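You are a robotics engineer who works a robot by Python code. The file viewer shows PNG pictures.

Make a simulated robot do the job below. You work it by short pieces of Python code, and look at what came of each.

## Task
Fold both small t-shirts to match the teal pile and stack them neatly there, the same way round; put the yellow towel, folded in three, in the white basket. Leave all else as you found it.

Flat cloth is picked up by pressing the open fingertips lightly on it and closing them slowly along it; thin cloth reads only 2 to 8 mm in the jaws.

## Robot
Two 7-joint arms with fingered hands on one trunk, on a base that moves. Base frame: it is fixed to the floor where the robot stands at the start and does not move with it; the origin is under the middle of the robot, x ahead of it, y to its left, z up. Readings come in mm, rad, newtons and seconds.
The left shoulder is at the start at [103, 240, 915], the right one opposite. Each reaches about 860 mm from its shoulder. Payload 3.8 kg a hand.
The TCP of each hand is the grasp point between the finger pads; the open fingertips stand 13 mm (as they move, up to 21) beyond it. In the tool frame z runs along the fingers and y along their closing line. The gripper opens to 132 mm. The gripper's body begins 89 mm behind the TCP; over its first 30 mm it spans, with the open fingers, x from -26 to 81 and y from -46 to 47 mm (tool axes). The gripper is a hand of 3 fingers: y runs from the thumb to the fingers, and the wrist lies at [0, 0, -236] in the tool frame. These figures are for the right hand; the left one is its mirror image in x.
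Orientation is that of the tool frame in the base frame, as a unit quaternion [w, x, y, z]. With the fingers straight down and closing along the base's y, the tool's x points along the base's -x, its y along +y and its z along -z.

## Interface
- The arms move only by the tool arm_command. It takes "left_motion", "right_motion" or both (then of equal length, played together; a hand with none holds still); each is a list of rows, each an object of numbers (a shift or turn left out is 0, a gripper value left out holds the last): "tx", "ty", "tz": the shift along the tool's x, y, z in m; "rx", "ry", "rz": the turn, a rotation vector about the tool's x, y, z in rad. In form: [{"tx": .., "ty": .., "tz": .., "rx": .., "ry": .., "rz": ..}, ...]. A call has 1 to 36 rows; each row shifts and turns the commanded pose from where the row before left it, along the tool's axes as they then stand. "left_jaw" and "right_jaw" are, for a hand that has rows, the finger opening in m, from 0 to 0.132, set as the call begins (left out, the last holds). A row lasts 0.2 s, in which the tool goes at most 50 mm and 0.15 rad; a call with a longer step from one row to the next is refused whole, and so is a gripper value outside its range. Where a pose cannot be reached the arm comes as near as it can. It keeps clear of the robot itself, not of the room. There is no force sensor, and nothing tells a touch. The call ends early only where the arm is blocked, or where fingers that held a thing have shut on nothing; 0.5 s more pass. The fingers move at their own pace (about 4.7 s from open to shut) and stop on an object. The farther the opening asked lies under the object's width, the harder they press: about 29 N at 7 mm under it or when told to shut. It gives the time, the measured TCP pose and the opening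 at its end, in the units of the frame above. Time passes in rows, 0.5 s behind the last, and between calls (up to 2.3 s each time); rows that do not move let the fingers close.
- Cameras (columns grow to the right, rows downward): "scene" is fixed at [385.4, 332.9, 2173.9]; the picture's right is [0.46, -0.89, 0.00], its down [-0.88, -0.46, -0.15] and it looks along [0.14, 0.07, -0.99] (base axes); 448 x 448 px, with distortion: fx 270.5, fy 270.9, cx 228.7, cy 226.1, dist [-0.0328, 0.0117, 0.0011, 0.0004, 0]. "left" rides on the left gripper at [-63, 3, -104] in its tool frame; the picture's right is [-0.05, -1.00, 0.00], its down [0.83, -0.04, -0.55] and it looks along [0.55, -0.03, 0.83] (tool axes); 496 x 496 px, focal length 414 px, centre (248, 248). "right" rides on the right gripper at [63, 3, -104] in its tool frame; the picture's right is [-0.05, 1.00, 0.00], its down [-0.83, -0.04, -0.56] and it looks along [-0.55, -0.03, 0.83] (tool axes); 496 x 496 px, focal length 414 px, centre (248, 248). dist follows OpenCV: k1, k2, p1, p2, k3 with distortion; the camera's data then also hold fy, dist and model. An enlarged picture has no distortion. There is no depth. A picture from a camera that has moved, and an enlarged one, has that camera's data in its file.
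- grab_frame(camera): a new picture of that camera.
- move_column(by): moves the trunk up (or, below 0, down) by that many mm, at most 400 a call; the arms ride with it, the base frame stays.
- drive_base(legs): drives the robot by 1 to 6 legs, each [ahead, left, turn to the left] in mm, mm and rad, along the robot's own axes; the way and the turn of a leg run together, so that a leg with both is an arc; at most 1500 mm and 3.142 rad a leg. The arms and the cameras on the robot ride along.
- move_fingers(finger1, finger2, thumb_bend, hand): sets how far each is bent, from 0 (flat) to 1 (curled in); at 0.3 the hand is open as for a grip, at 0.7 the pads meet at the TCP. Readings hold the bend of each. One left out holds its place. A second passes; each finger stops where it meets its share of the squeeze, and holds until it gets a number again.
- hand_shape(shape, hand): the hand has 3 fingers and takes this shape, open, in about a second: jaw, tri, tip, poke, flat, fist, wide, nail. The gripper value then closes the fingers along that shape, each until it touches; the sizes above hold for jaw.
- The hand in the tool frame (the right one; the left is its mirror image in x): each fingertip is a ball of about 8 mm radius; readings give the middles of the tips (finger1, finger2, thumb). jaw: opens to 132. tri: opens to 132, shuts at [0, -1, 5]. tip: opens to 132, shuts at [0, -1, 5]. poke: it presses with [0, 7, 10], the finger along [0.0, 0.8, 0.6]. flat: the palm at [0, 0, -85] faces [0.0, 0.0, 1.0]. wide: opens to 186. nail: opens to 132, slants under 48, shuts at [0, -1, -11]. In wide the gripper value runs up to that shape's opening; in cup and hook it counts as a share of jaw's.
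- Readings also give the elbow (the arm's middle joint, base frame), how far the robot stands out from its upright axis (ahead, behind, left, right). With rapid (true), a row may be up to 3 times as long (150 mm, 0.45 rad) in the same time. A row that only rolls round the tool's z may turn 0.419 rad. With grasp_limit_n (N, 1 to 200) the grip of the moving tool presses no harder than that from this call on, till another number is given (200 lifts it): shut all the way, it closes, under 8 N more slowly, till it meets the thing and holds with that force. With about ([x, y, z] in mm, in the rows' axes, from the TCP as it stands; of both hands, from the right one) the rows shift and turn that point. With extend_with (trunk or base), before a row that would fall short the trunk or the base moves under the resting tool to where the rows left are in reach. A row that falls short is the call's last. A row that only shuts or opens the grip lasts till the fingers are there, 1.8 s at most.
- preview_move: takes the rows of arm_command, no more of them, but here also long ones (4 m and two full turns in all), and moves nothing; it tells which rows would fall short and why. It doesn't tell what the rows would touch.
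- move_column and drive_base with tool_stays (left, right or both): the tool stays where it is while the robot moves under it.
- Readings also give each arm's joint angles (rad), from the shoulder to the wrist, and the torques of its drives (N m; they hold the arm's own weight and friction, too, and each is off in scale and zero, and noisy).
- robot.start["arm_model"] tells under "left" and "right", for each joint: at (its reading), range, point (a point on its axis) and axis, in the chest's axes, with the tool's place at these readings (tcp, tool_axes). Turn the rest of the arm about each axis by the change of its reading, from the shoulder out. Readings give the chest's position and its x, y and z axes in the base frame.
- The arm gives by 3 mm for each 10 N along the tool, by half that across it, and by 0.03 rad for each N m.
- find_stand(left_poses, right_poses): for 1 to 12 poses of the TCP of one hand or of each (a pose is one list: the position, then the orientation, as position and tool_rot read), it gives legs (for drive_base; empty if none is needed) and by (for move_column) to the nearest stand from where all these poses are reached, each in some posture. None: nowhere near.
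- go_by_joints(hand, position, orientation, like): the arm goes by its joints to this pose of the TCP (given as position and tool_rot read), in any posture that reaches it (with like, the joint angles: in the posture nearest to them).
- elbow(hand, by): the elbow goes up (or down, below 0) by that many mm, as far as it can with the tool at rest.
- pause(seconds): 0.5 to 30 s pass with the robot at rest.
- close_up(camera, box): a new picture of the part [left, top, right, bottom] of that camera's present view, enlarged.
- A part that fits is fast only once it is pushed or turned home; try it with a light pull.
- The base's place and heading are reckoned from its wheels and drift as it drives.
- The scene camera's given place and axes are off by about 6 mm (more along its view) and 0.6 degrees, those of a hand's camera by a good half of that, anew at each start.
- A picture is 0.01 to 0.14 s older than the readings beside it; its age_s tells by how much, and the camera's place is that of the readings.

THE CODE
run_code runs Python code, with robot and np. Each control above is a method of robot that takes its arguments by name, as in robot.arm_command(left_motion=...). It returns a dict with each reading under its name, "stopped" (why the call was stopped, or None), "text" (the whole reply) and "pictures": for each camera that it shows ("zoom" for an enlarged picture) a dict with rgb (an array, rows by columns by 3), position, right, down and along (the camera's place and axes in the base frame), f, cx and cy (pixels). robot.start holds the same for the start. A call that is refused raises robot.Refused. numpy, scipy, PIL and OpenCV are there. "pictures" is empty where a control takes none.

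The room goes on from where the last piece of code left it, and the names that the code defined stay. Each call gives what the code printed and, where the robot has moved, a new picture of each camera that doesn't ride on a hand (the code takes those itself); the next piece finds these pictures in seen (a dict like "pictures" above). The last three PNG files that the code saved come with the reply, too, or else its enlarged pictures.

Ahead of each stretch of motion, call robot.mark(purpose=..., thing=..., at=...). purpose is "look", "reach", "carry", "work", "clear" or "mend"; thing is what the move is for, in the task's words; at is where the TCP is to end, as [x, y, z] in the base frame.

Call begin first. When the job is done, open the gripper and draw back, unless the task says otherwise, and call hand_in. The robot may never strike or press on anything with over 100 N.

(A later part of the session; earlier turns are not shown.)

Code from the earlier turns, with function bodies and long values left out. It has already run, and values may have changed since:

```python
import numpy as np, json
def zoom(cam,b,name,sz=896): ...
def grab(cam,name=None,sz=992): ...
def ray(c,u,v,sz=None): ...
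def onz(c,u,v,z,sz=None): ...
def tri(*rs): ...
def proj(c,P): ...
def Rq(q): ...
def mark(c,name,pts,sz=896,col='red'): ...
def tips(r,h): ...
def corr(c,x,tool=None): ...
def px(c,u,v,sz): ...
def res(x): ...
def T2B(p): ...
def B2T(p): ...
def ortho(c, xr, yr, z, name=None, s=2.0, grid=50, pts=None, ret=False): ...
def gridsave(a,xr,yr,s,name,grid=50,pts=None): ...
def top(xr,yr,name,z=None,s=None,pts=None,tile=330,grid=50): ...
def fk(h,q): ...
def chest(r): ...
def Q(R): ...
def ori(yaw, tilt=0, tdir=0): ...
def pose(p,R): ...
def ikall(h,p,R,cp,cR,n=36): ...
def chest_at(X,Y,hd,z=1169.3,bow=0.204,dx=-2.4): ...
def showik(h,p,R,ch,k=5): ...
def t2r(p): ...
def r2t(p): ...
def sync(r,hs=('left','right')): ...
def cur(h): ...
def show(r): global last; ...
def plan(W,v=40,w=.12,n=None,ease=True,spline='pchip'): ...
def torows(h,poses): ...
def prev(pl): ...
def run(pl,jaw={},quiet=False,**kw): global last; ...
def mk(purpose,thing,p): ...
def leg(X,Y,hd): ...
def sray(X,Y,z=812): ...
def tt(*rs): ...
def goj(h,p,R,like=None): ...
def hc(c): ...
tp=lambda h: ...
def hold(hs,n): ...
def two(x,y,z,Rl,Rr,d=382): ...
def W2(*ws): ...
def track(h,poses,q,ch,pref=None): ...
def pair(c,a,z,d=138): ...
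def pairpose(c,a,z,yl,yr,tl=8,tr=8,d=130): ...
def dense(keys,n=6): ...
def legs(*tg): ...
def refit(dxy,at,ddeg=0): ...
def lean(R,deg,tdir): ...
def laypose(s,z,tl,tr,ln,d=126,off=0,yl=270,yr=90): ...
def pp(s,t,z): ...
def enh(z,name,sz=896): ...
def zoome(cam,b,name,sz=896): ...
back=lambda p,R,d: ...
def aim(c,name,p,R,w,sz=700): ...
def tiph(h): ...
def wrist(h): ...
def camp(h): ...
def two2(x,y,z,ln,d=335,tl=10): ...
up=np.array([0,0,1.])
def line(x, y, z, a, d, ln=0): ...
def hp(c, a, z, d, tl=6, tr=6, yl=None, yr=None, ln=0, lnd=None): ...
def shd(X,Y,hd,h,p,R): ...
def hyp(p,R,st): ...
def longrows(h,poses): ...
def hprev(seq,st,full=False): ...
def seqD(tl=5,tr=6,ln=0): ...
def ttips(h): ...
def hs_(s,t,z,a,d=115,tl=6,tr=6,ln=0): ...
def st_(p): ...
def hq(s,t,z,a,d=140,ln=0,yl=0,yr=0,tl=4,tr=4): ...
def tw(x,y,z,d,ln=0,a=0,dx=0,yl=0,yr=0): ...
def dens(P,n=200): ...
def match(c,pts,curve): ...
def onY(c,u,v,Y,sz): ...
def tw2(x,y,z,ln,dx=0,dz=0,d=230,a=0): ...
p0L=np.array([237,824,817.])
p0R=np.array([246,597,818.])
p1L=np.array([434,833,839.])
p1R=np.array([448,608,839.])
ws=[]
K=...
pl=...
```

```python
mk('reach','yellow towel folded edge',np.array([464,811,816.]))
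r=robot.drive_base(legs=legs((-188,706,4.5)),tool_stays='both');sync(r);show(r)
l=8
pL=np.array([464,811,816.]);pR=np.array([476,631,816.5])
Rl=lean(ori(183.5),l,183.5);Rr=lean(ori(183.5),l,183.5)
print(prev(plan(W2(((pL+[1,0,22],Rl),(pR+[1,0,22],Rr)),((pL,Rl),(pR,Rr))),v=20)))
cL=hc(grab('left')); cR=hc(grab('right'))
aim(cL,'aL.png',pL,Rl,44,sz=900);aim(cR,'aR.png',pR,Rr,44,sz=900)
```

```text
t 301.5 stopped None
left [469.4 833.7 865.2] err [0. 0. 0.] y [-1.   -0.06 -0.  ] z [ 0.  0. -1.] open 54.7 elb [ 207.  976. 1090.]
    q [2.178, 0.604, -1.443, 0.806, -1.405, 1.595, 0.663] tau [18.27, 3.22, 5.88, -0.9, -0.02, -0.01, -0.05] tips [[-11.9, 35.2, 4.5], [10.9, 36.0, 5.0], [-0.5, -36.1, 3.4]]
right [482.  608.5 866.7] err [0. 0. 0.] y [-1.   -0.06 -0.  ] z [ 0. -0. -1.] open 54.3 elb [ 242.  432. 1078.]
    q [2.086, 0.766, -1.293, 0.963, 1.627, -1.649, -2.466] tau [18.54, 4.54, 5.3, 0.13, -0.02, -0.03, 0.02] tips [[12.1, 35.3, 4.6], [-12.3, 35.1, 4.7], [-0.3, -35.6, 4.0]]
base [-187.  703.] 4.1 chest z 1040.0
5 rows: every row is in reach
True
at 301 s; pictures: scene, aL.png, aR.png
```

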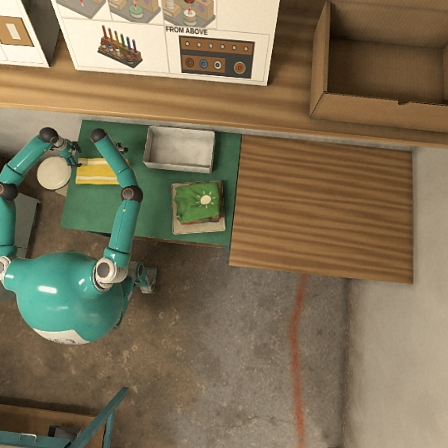

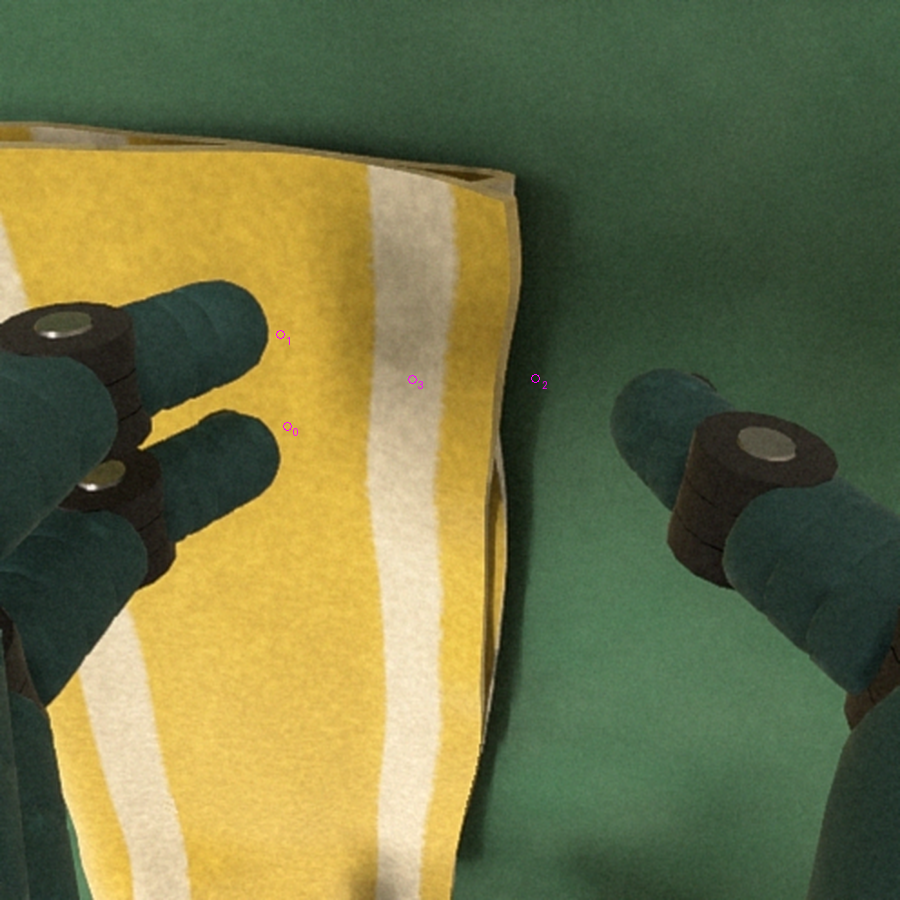

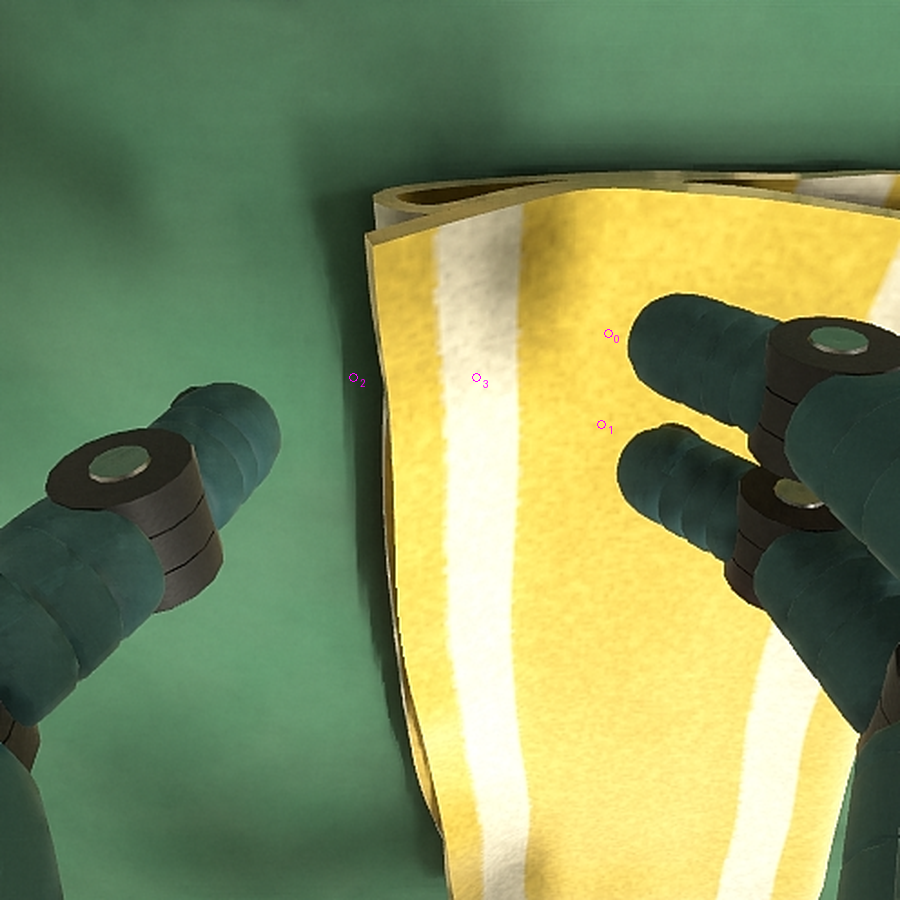

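```python
pL=np.array([466,811,816.5]);pR=np.array([478.5,631,817.5])
pl=plan(W2(((pL+[1,0,22],Rl),(pR+[1,0,22],Rr)),((pL,Rl),(pR,Rr))),v=14)
if prev(pl):
    r=run(pl,jaw={'left':45,'right':45})
    cL=grab('left','aL.png',800); cR=grab('right','aR.png',800)
```

```text
7 rows: every row is in reach
t 303.4 stopped None
left [463.7 810.8 820.8] err [-2.3 -0.2  4.3] y [-0.99 -0.06  0.14] z [-0.14 -0.01 -0.99] open 45.6 elb [ 207.  883. 1054.]
    q [2.155, 0.295, -1.576, 0.243, -1.248, 1.676, 0.396] tau [14.63, 2.19, 1.79, -1.48, -0.18, -0.01, -0.12] tips [[-12.0, 30.1, 4.5], [12.5, 30.0, 5.2], [-0.8, -31.8, 4.4]]
right [478.3 631.6 821.7] err [-0.2  0.6  4.2] y [-0.99 -0.06  0.14] z [-0.14 -0.01 -0.99] open 45.6 elb [ 246.  496. 1051.]
    q [2.059, 0.55, -1.304, 0.604, 1.646, -1.705, -2.621] tau [14.45, 4.64, 2.3, -0.2, -0.22, -0.12, 0.0] tips [[12.4, 30.0, 4.7], [-11.9, 29.4, 4.9], [0.2, -32.0, 3.8]]
base [-187.  703.] 4.1 chest z 1040.2
at 303 s; pictures: scene, aL.png, aR.png
```

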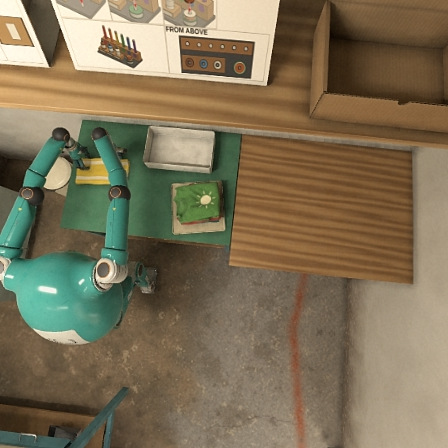

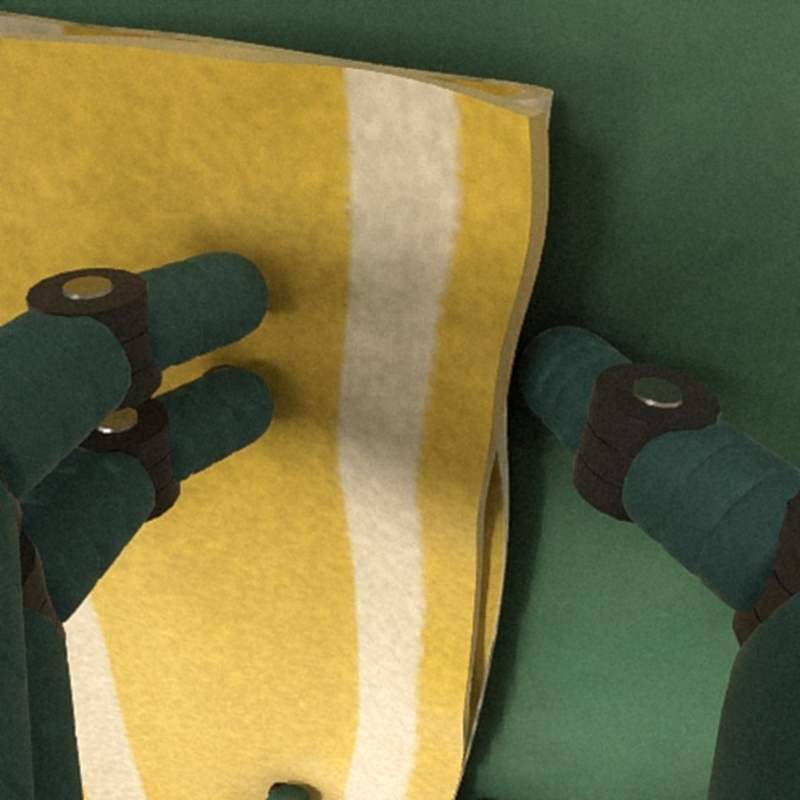

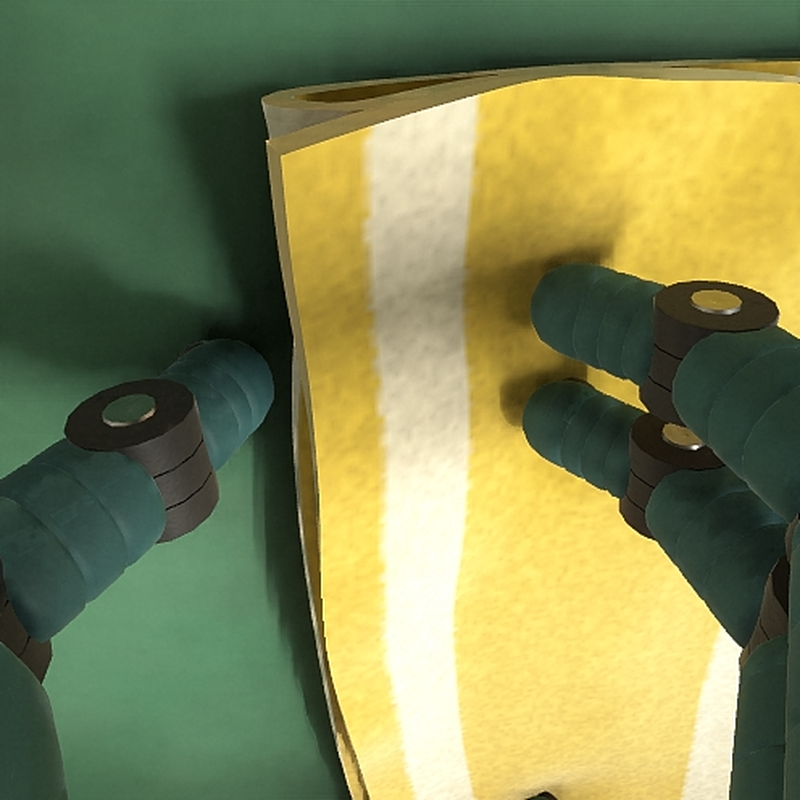

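```python
n=10
pl={'left':[(pL+[0,0,3.0*(i+1)/n],Rl) for i in range(n)],'right':[(pR+[0,0,3.0*(i+1)/n],Rr) for i in range(n)]}
r=run(pl,jaw={'left':0,'right':0})
cL=grab('left','aL.png',800); cR=grab('right','aR.png',800)
im=top((280,600),(540,900),'t2.png',z=815,grid=25)
```

```text
t 307.9 stopped None
left [462.  810.2 821.9] err [-4.  -0.8  2.4] y [-0.99 -0.06  0.14] z [-0.14 -0.01 -0.99] open 12.6 elb [ 206.  884. 1053.]
    q [2.149, 0.297, -1.51, 0.25, -1.309, 1.689, 0.4] tau [17.18, 3.7, 1.4, -2.37, -0.88, -0.51, 0.0] tips [[-12.5, 24.3, 4.0], [11.4, 23.4, 3.9], [-0.2, 2.7, 0.6]]
right [476.4 632.3 822.2] err [-2.1  1.3  1.7] y [-0.99 -0.06  0.15] z [-0.15 -0.01 -0.99] open 14.6 elb [ 246.  498. 1051.]
    q [2.061, 0.545, -1.304, 0.595, 1.648, -1.714, -2.623] tau [18.1, 6.65, 3.28, 0.48, -0.61, 0.74, 0.11] tips [[12.9, 24.6, 4.2], [-12.1, 25.6, 4.3], [-0.2, 2.8, 0.2]]
base [-187.  703.] 4.1 chest z 1040.3
at 308 s; pictures: scene, aL.png, aR.png, t2.png
```

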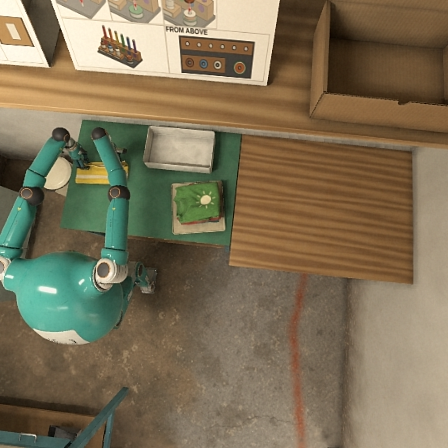

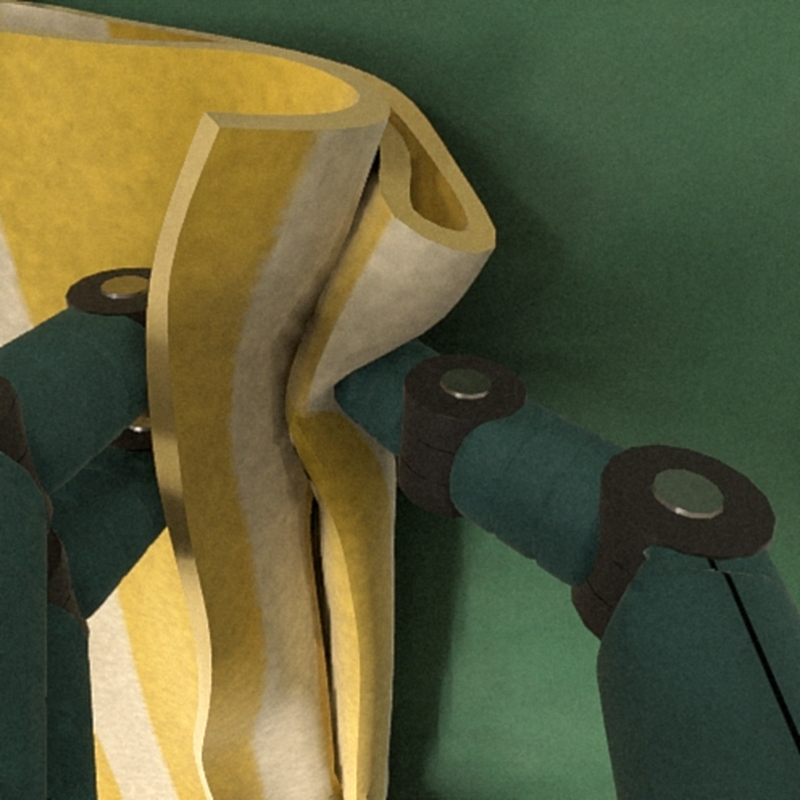

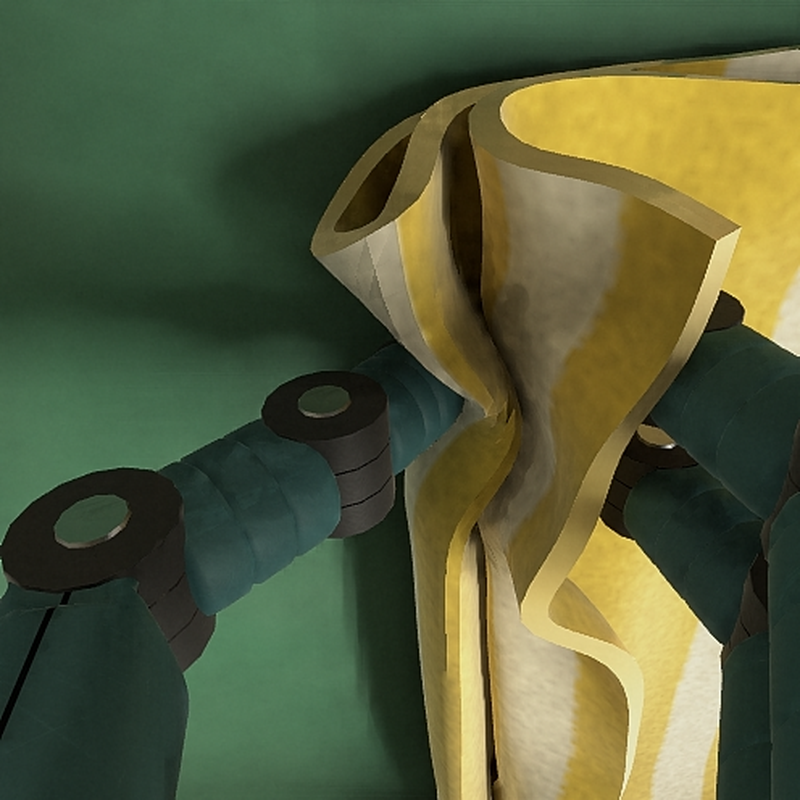

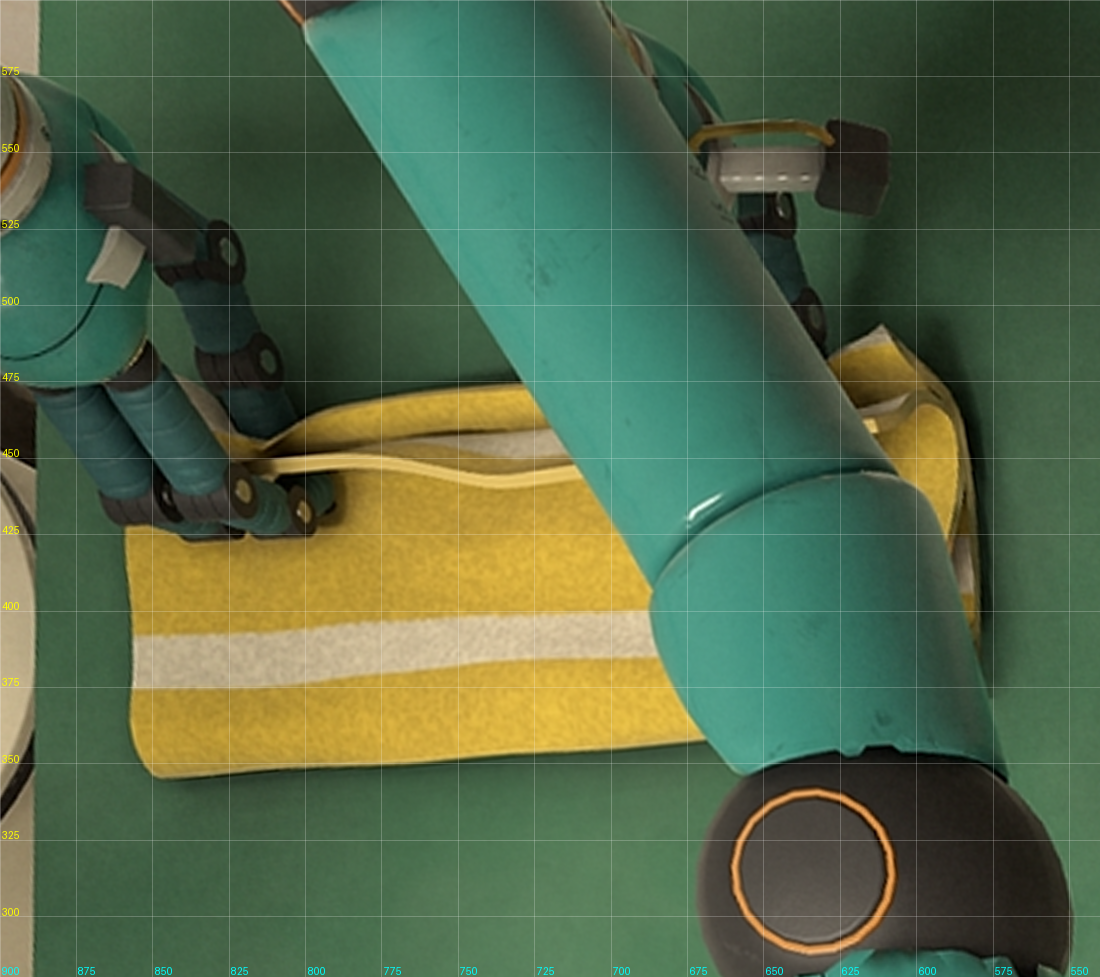

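```python
k=[tw(462,723,860,180,-4,a=3.9),tw(452,732,940,180,8,a=4),tw(470,748,1040,180,22,a=4.1)]
pl=plan(W2(*k),v=26)
if prev(pl):
    mk('carry','yellow towel to the white basket',np.array([610,404,835.]))
    r=run(pl)
    cL=grab('left','aL.png',800); cR=grab('right','aR.png',800)
    z1=zoom('scene',[20,110,160,230],'zs.png',sz=1100)
```

```text
11 rows: every row is in reach
t 310.8 stopped None
left [ 464.   836.8 1040.4] err [ 0.4 -1.   0.4] y [-0.93 -0.06 -0.37] z [ 0.37  0.03 -0.93] open 11.1 elb [ 164. 1030. 1194.]
    q [2.48, 0.852, -1.492, 1.218, -1.459, 1.518, 0.899] tau [16.28, 2.34, 6.62, -3.19, -0.58, 0.1, -0.02] tips [[-11.9, 21.9, 3.9], [11.5, 22.6, 3.8], [0.2, 1.8, 0.8]]
right [ 477.1  658.6 1040.8] err [0.6 0.3 0.8] y [-0.93 -0.06 -0.37] z [ 0.37  0.03 -0.93] open 12.5 elb [ 222.  425. 1162.]
    q [2.342, 0.843, -1.232, 1.227, 1.508, -1.656, -2.238] tau [16.23, 5.59, 5.63, -0.78, -0.6, -0.05, 0.11] tips [[12.2, 21.2, 2.5], [-12.6, 22.9, 3.9], [-0.2, 0.5, 1.6]]
base [-187.  703.] 4.1 chest z 1040.1
at 312 s; pictures: scene, aL.png, aR.png, zs.png
```

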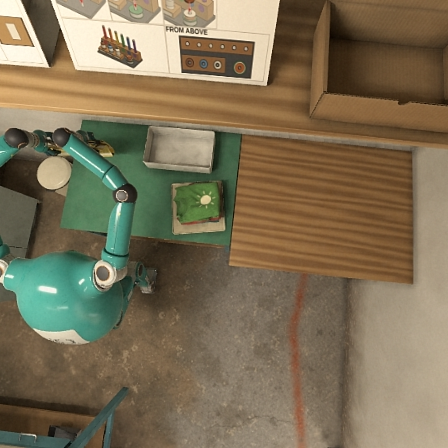

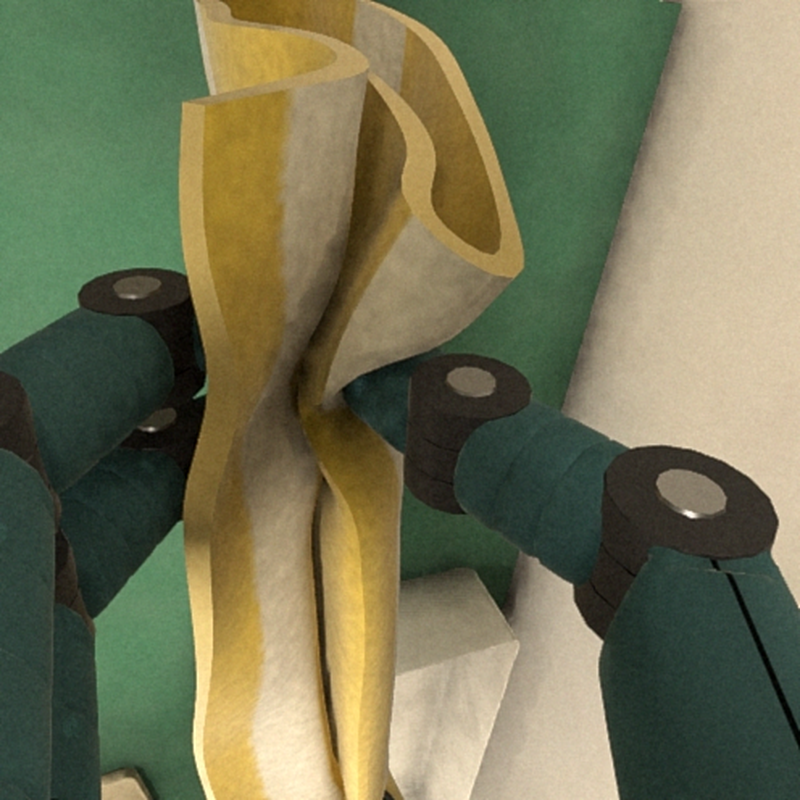

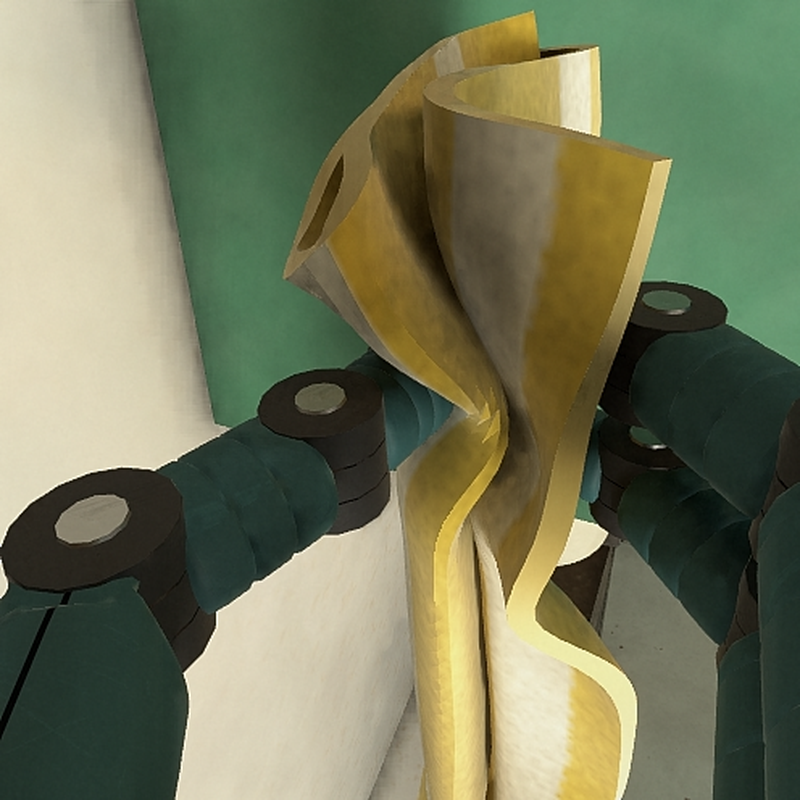

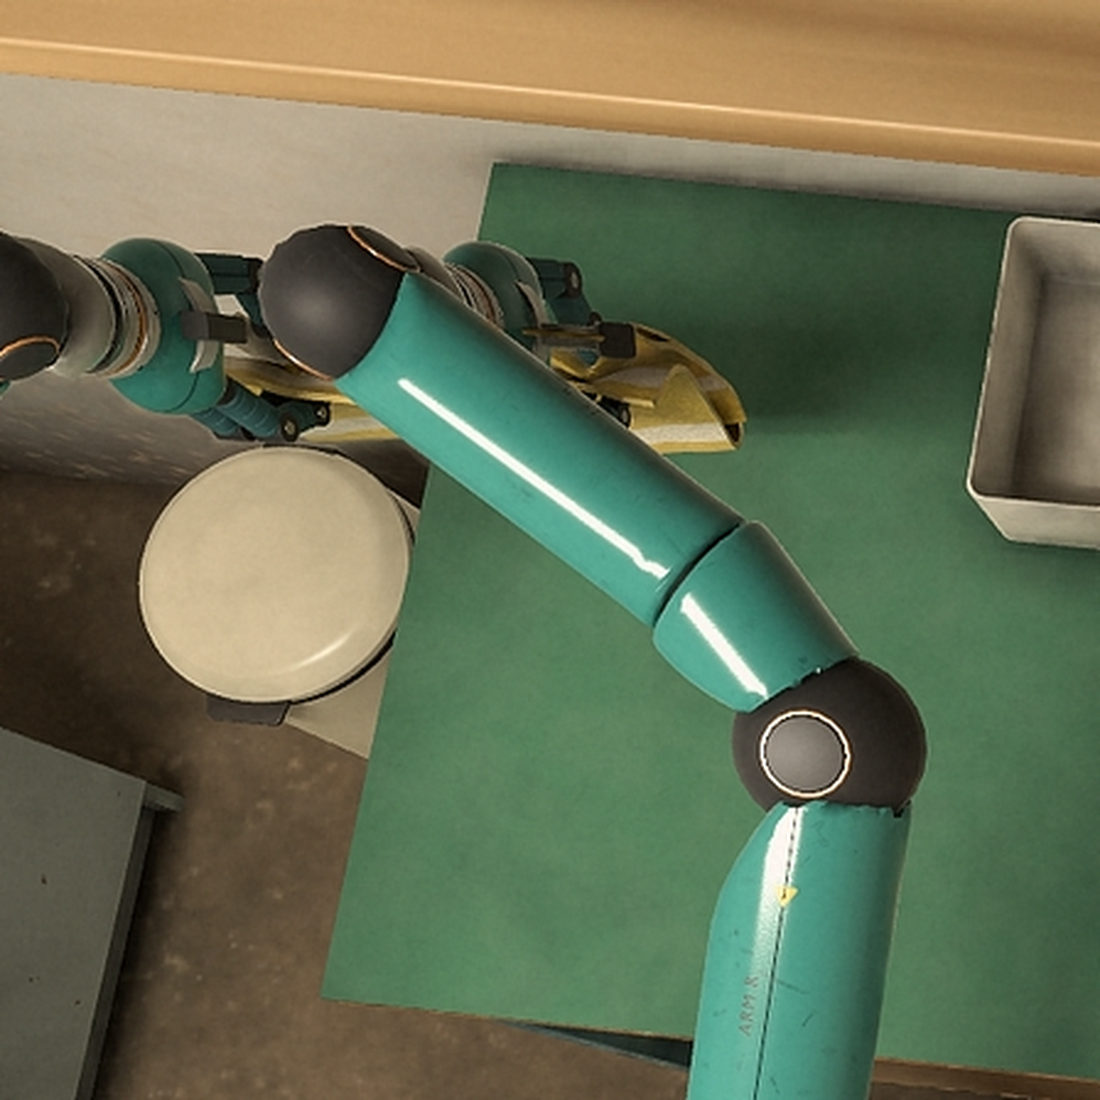

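```python
r=robot.drive_base(legs=legs((-192,316,0)));sync(r);show(r)
cL=grab('left','aL.png',992); cR=grab('right','aR.png',992)
print(ttips('left').round(1),ttips('right').round(1))
im=top((330,620),(120,500),'t2.png',z=1032,grid=25)
```

```text
t 316.0 stopped None
left [ 468.6  384.3 1039.9] err [0. 0. 0.] y [-0.93 -0.   -0.37] z [ 0.37 -0.   -0.93] open 11.1 elb [ 183.  599. 1194.]
    q [2.48, 0.853, -1.492, 1.218, -1.459, 1.518, 0.899] tau [16.05, 3.02, 6.4, -3.45, -0.59, 0.14, -0.12] tips [[-11.9, 21.9, 3.9], [11.9, 22.2, 3.6], [0.2, 1.8, 0.8]]
right [ 469.2  205.5 1040.2] err [0. 0. 0.] y [-0.93  0.   -0.37] z [ 0.37  0.   -0.93] open 12.3 elb [ 198.  -10. 1161.]
    q [2.34, 0.843, -1.232, 1.227, 1.508, -1.655, -2.238] tau [16.39, 4.73, 5.39, -1.12, -0.64, -0.2, 0.06] tips [[12.2, 21.2, 2.5], [-12.6, 22.9, 3.9], [-0.2, 0.5, 1.6]]
base [-194.  296.] 0.1 chest z 1040.1
[[ 449.7  396.2 1028.2]
 [ 449.3  372.4 1028.4]
 [ 467.2  384.1 1038.5]] [[ 450.5  193.3 1030. ]
 [ 449.4  218.1 1028.1]
 [ 469.4  205.7 1038.5]]
at 317 s; pictures: scene, aL.png, aR.png, t2.png
```

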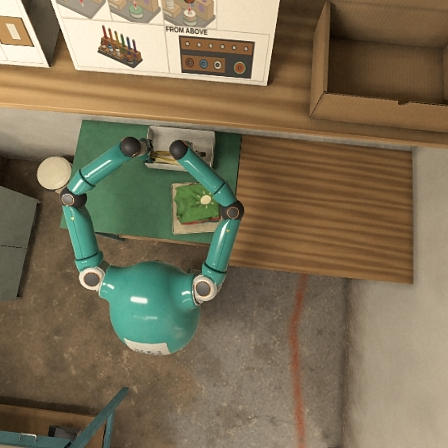

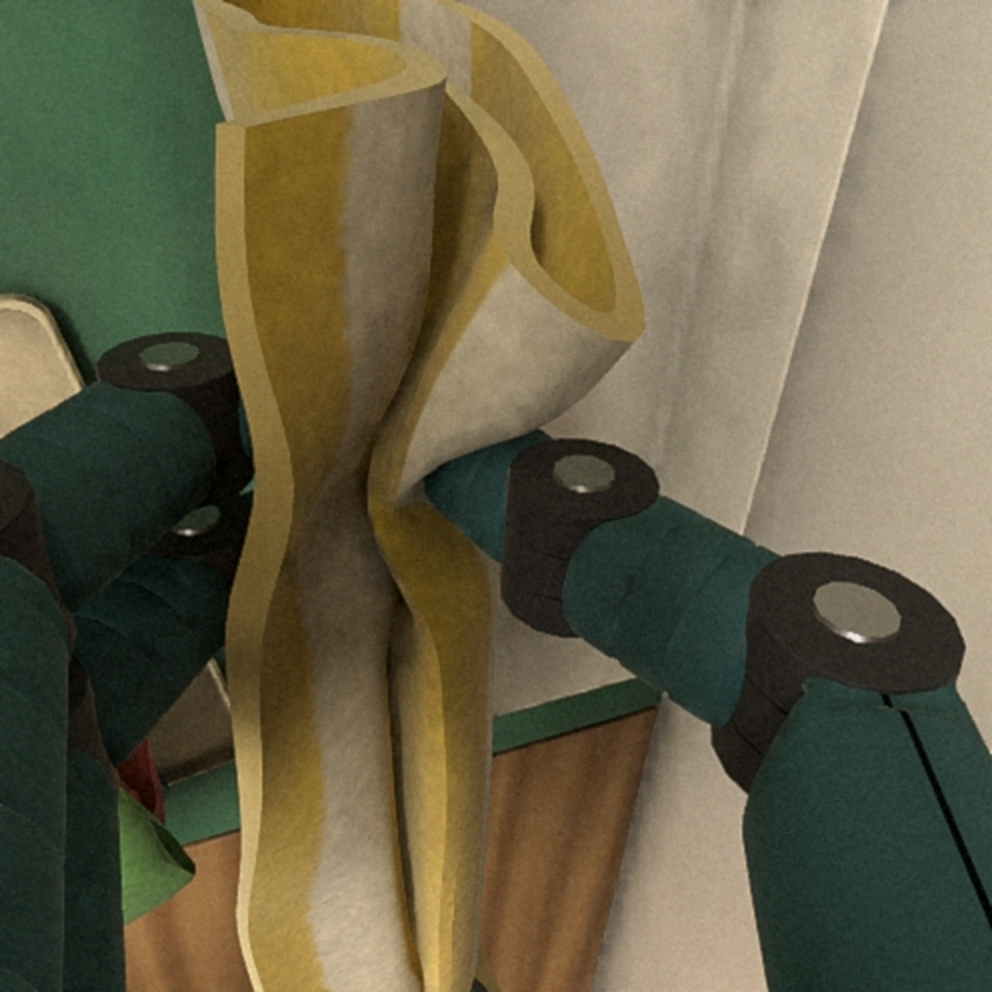

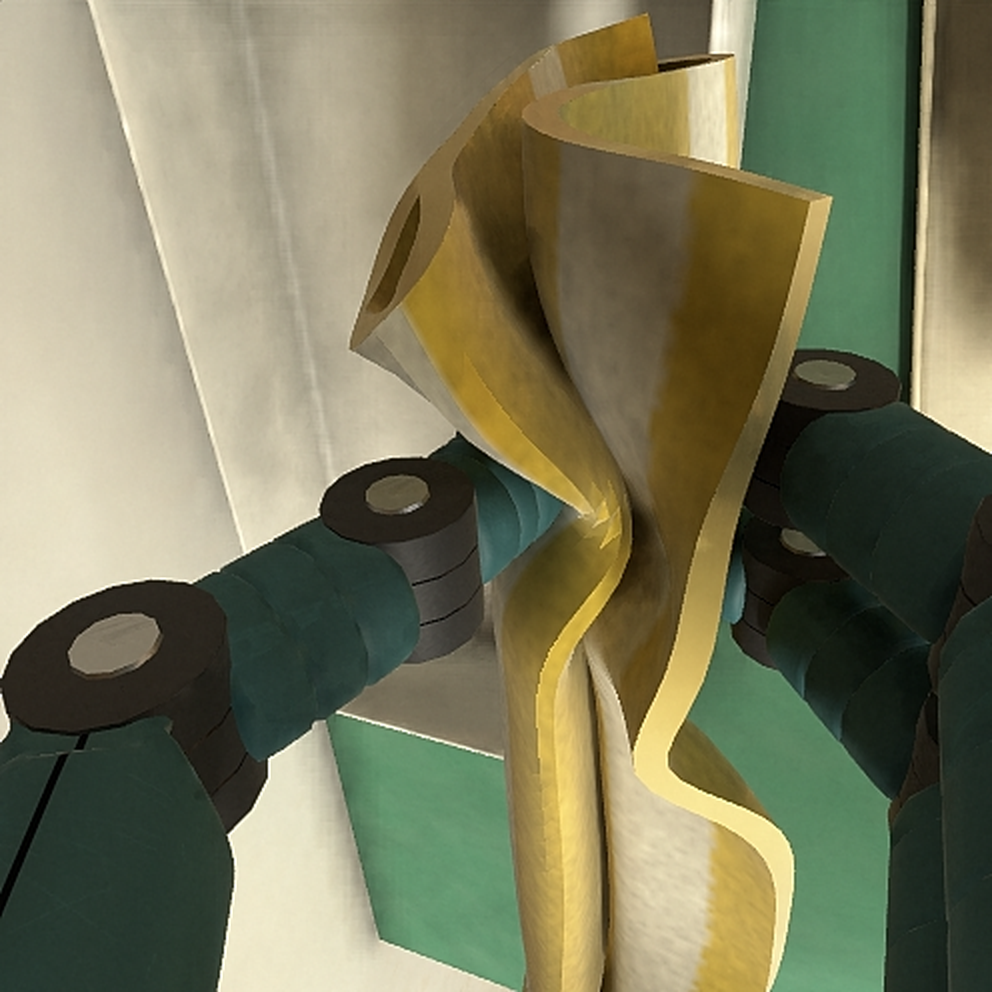

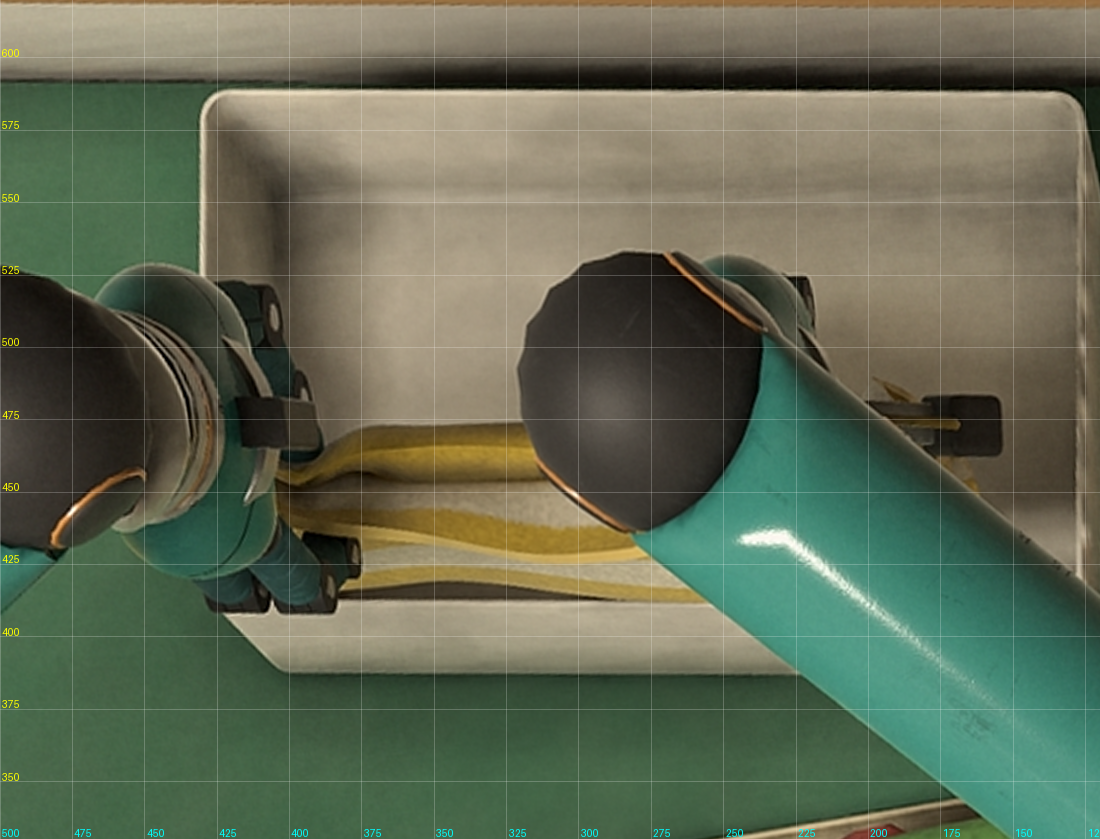

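```python
hL,hR=hc(cL),hc(cR)
for z in (880,885):
    print(z)
    for nm,c,u,v in [('far L',hL,887,3),('far L',hL,748,530),('right rim L',hL,497,717),('right rim L',hL,638,679),('far R',hR,90,3),('far R',hR,243,555),('left rim R',hR,337,712),('left rim R',hR,502,756),('near rim R',hR,716,20)]:
        print('  ',nm,B2T(onz(c,u,v,z,992)).round(1))
print('table edge L',B2T(onz(hL,497,756,801,992)).round(1),B2T(onz(hL,655,708,801,992)).round(1))
print('far edge R',B2T(onz(hR,330,725,801,992)).round(1),B2T(onz(hR,380,938,801,992)).round(1))
print('basket foot R',B2T(onz(hR,756,5,801,992)).round(1),B2T(onz(hR,744,150,801,992)).round(1))
```

```text
880
   far L [673.4 438.3 880. ]
   far L [675.2 215.5 880. ]
   right rim L [547.1 128.9 880. ]
   right rim L [627.7 128.3 880. ]
   far R [679.9 153.8 880. ]
   far R [681.3 394.5 880. ]
   left rim R [645.2 497.3 880. ]
   left rim R [545.5 493.6 880. ]
   near rim R [467.3 163.7 880. ]
885
   far L [668.6 438.5 885. ]
   far L [670.3 220.  885. ]
   right rim L [544.7 135.2 885. ]
   right rim L [623.8 134.6 885. ]
   far R [674.9 153.6 885. ]
   far R [676.3 389.5 885. ]
   left rim R [640.9 490.4 885. ]
   left rim R [543.2 486.8 885. ]
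   near rim R [466.5 163.3 885. ]
table edge L [586.4  -9.1 801. ] [710.1  -7.  801. ]
far edge R [722.2 624.9 801. ] [724.6 927.2 801. ]
basket foot R [467.  166.1 801. ] [465.8 212.2 801. ]
at 317 s; pictures: none, as the robot has not moved
```

```python
def tb(x,z,l,y=311,d=179): return tw(x,y,z,d,l,a=0)
kA=[tb(500,992,22,y=306),tb(514,936,23),tb(532,913,24),tb(560,894,26)]
kB=[tb(586,868,29),tb(603,847,31)]
kC=[tb(612,858,31),tb(622,885,31),tb(625,930,32),tb(600,990,32)]
print(prev(plan(W2(*(kA+kB+kC)),v=20)))
pl=plan(W2(*kA),v=18)
if prev(pl):
    r=run(pl)
    cL=grab('left','aL.png',800); cR=grab('right','aR.png',800)
    im=top((420,740),(100,540),'t2.png',z=815,grid=25)
```

```text
22 rows: every row is in reach
True
12 rows: every row is in reach
t 320.0 stopped None
left [559.4 401.3 894. ] err [-0.6  0.8 -0. ] y [-0.9  -0.   -0.44] z [ 0.44  0.   -0.9 ] open 11.1 elb [ 215.  579. 1109.]
    q [2.217, 0.73, -1.548, 1.004, -1.627, 1.206, 0.801] tau [18.35, 4.08, 6.02, -2.48, -0.64, -0.03, -0.02] tips [[-11.9, 21.9, 3.9], [11.9, 22.2, 3.6], [-0.6, 1.2, 2.5]]
right [559.  222.8 894.1] err [-1.   1.3  0.1] y [-0.9  -0.01 -0.44] z [ 0.44 -0.   -0.9 ] open 12.0 elb [ 224.   36. 1082.]
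    q [2.129, 0.648, -1.314, 0.949, 1.323, -1.326, -2.342] tau [18.94, 7.1, 4.83, -0.47, -0.8, 0.05, 0.07] tips [[12.2, 21.2, 2.5], [-12.6, 22.9, 3.9], [-0.2, 0.5, 1.6]]
base [-194.  296.] 0.1 chest z 1040.2
at 320 s; pictures: scene, aL.png, aR.png, t2.png
```

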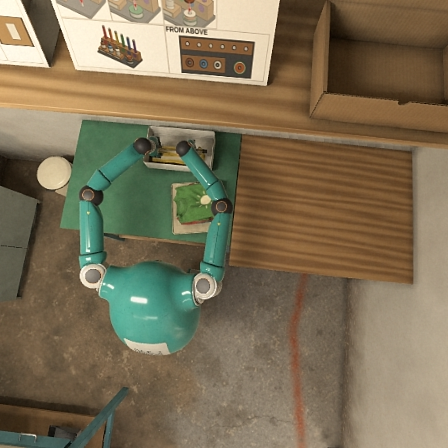

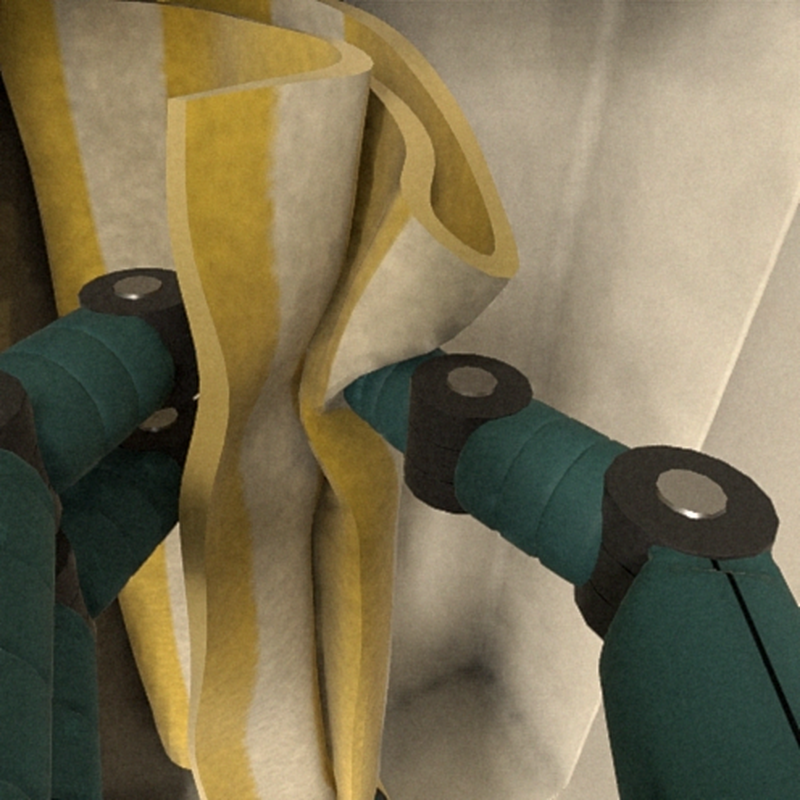

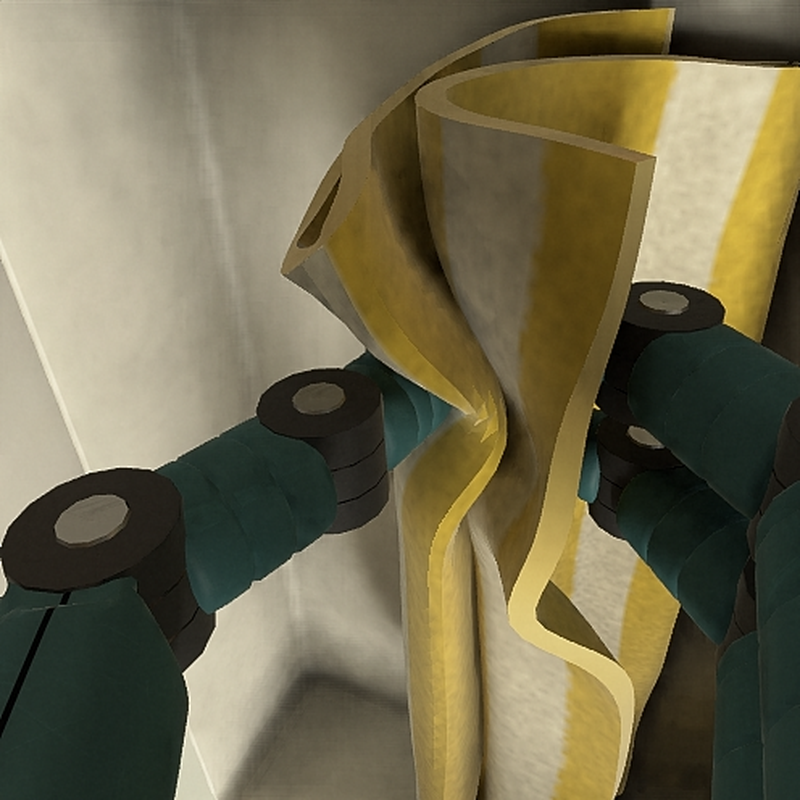

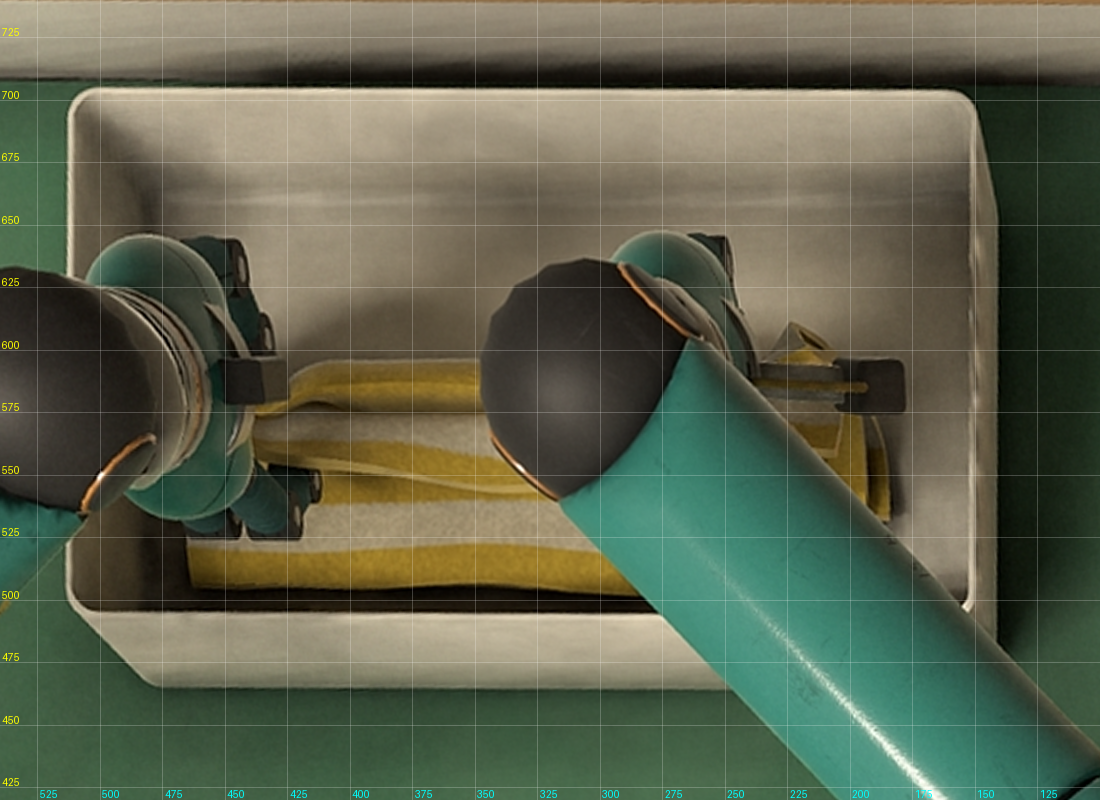

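```python
kB=[tb(586,868,29,y=308),tb(604,846,31,y=306)]
pl=plan(W2(*kB),v=15)
if prev(pl):
    r=run(pl)
    cL=grab('left','aL.png',800); cR=grab('right','aR.png',800)
    im=top((420,740),(100,540),'t2.png',z=815,grid=25)
```

```text
7 rows: every row is in reach
t 322.0 stopped None
left [603.7 396.  846.2] err [-0.3  0.5  0.2] y [-0.86 -0.   -0.51] z [ 0.51 -0.   -0.86] open 11.1 elb [ 224.  545. 1070.]
    q [2.128, 0.597, -1.559, 0.771, -1.686, 1.049, 0.728] tau [18.09, 3.86, 5.1, -3.02, -0.45, -0.05, -0.13] tips [[-11.4, 20.5, 3.9], [11.9, 22.2, 3.6], [-0.6, 1.2, 2.5]]
right [603.3 217.7 847.1] err [-0.7  1.2  1.1] y [-0.86 -0.   -0.51] z [ 0.51  0.   -0.86] open 11.3 elb [ 227.   63. 1050.]
    q [2.059, 0.543, -1.323, 0.735, 1.251, -1.148, -2.426] tau [17.66, 6.64, 3.96, -0.62, -0.72, 0.09, 0.04] tips [[12.2, 21.2, 2.5], [-12.5, 21.5, 3.8], [-0.2, 0.5, 2.2]]
base [-194.  296.] 0.1 chest z 1040.3
at 322 s; pictures: scene, aL.png, aR.png, t2.png
```

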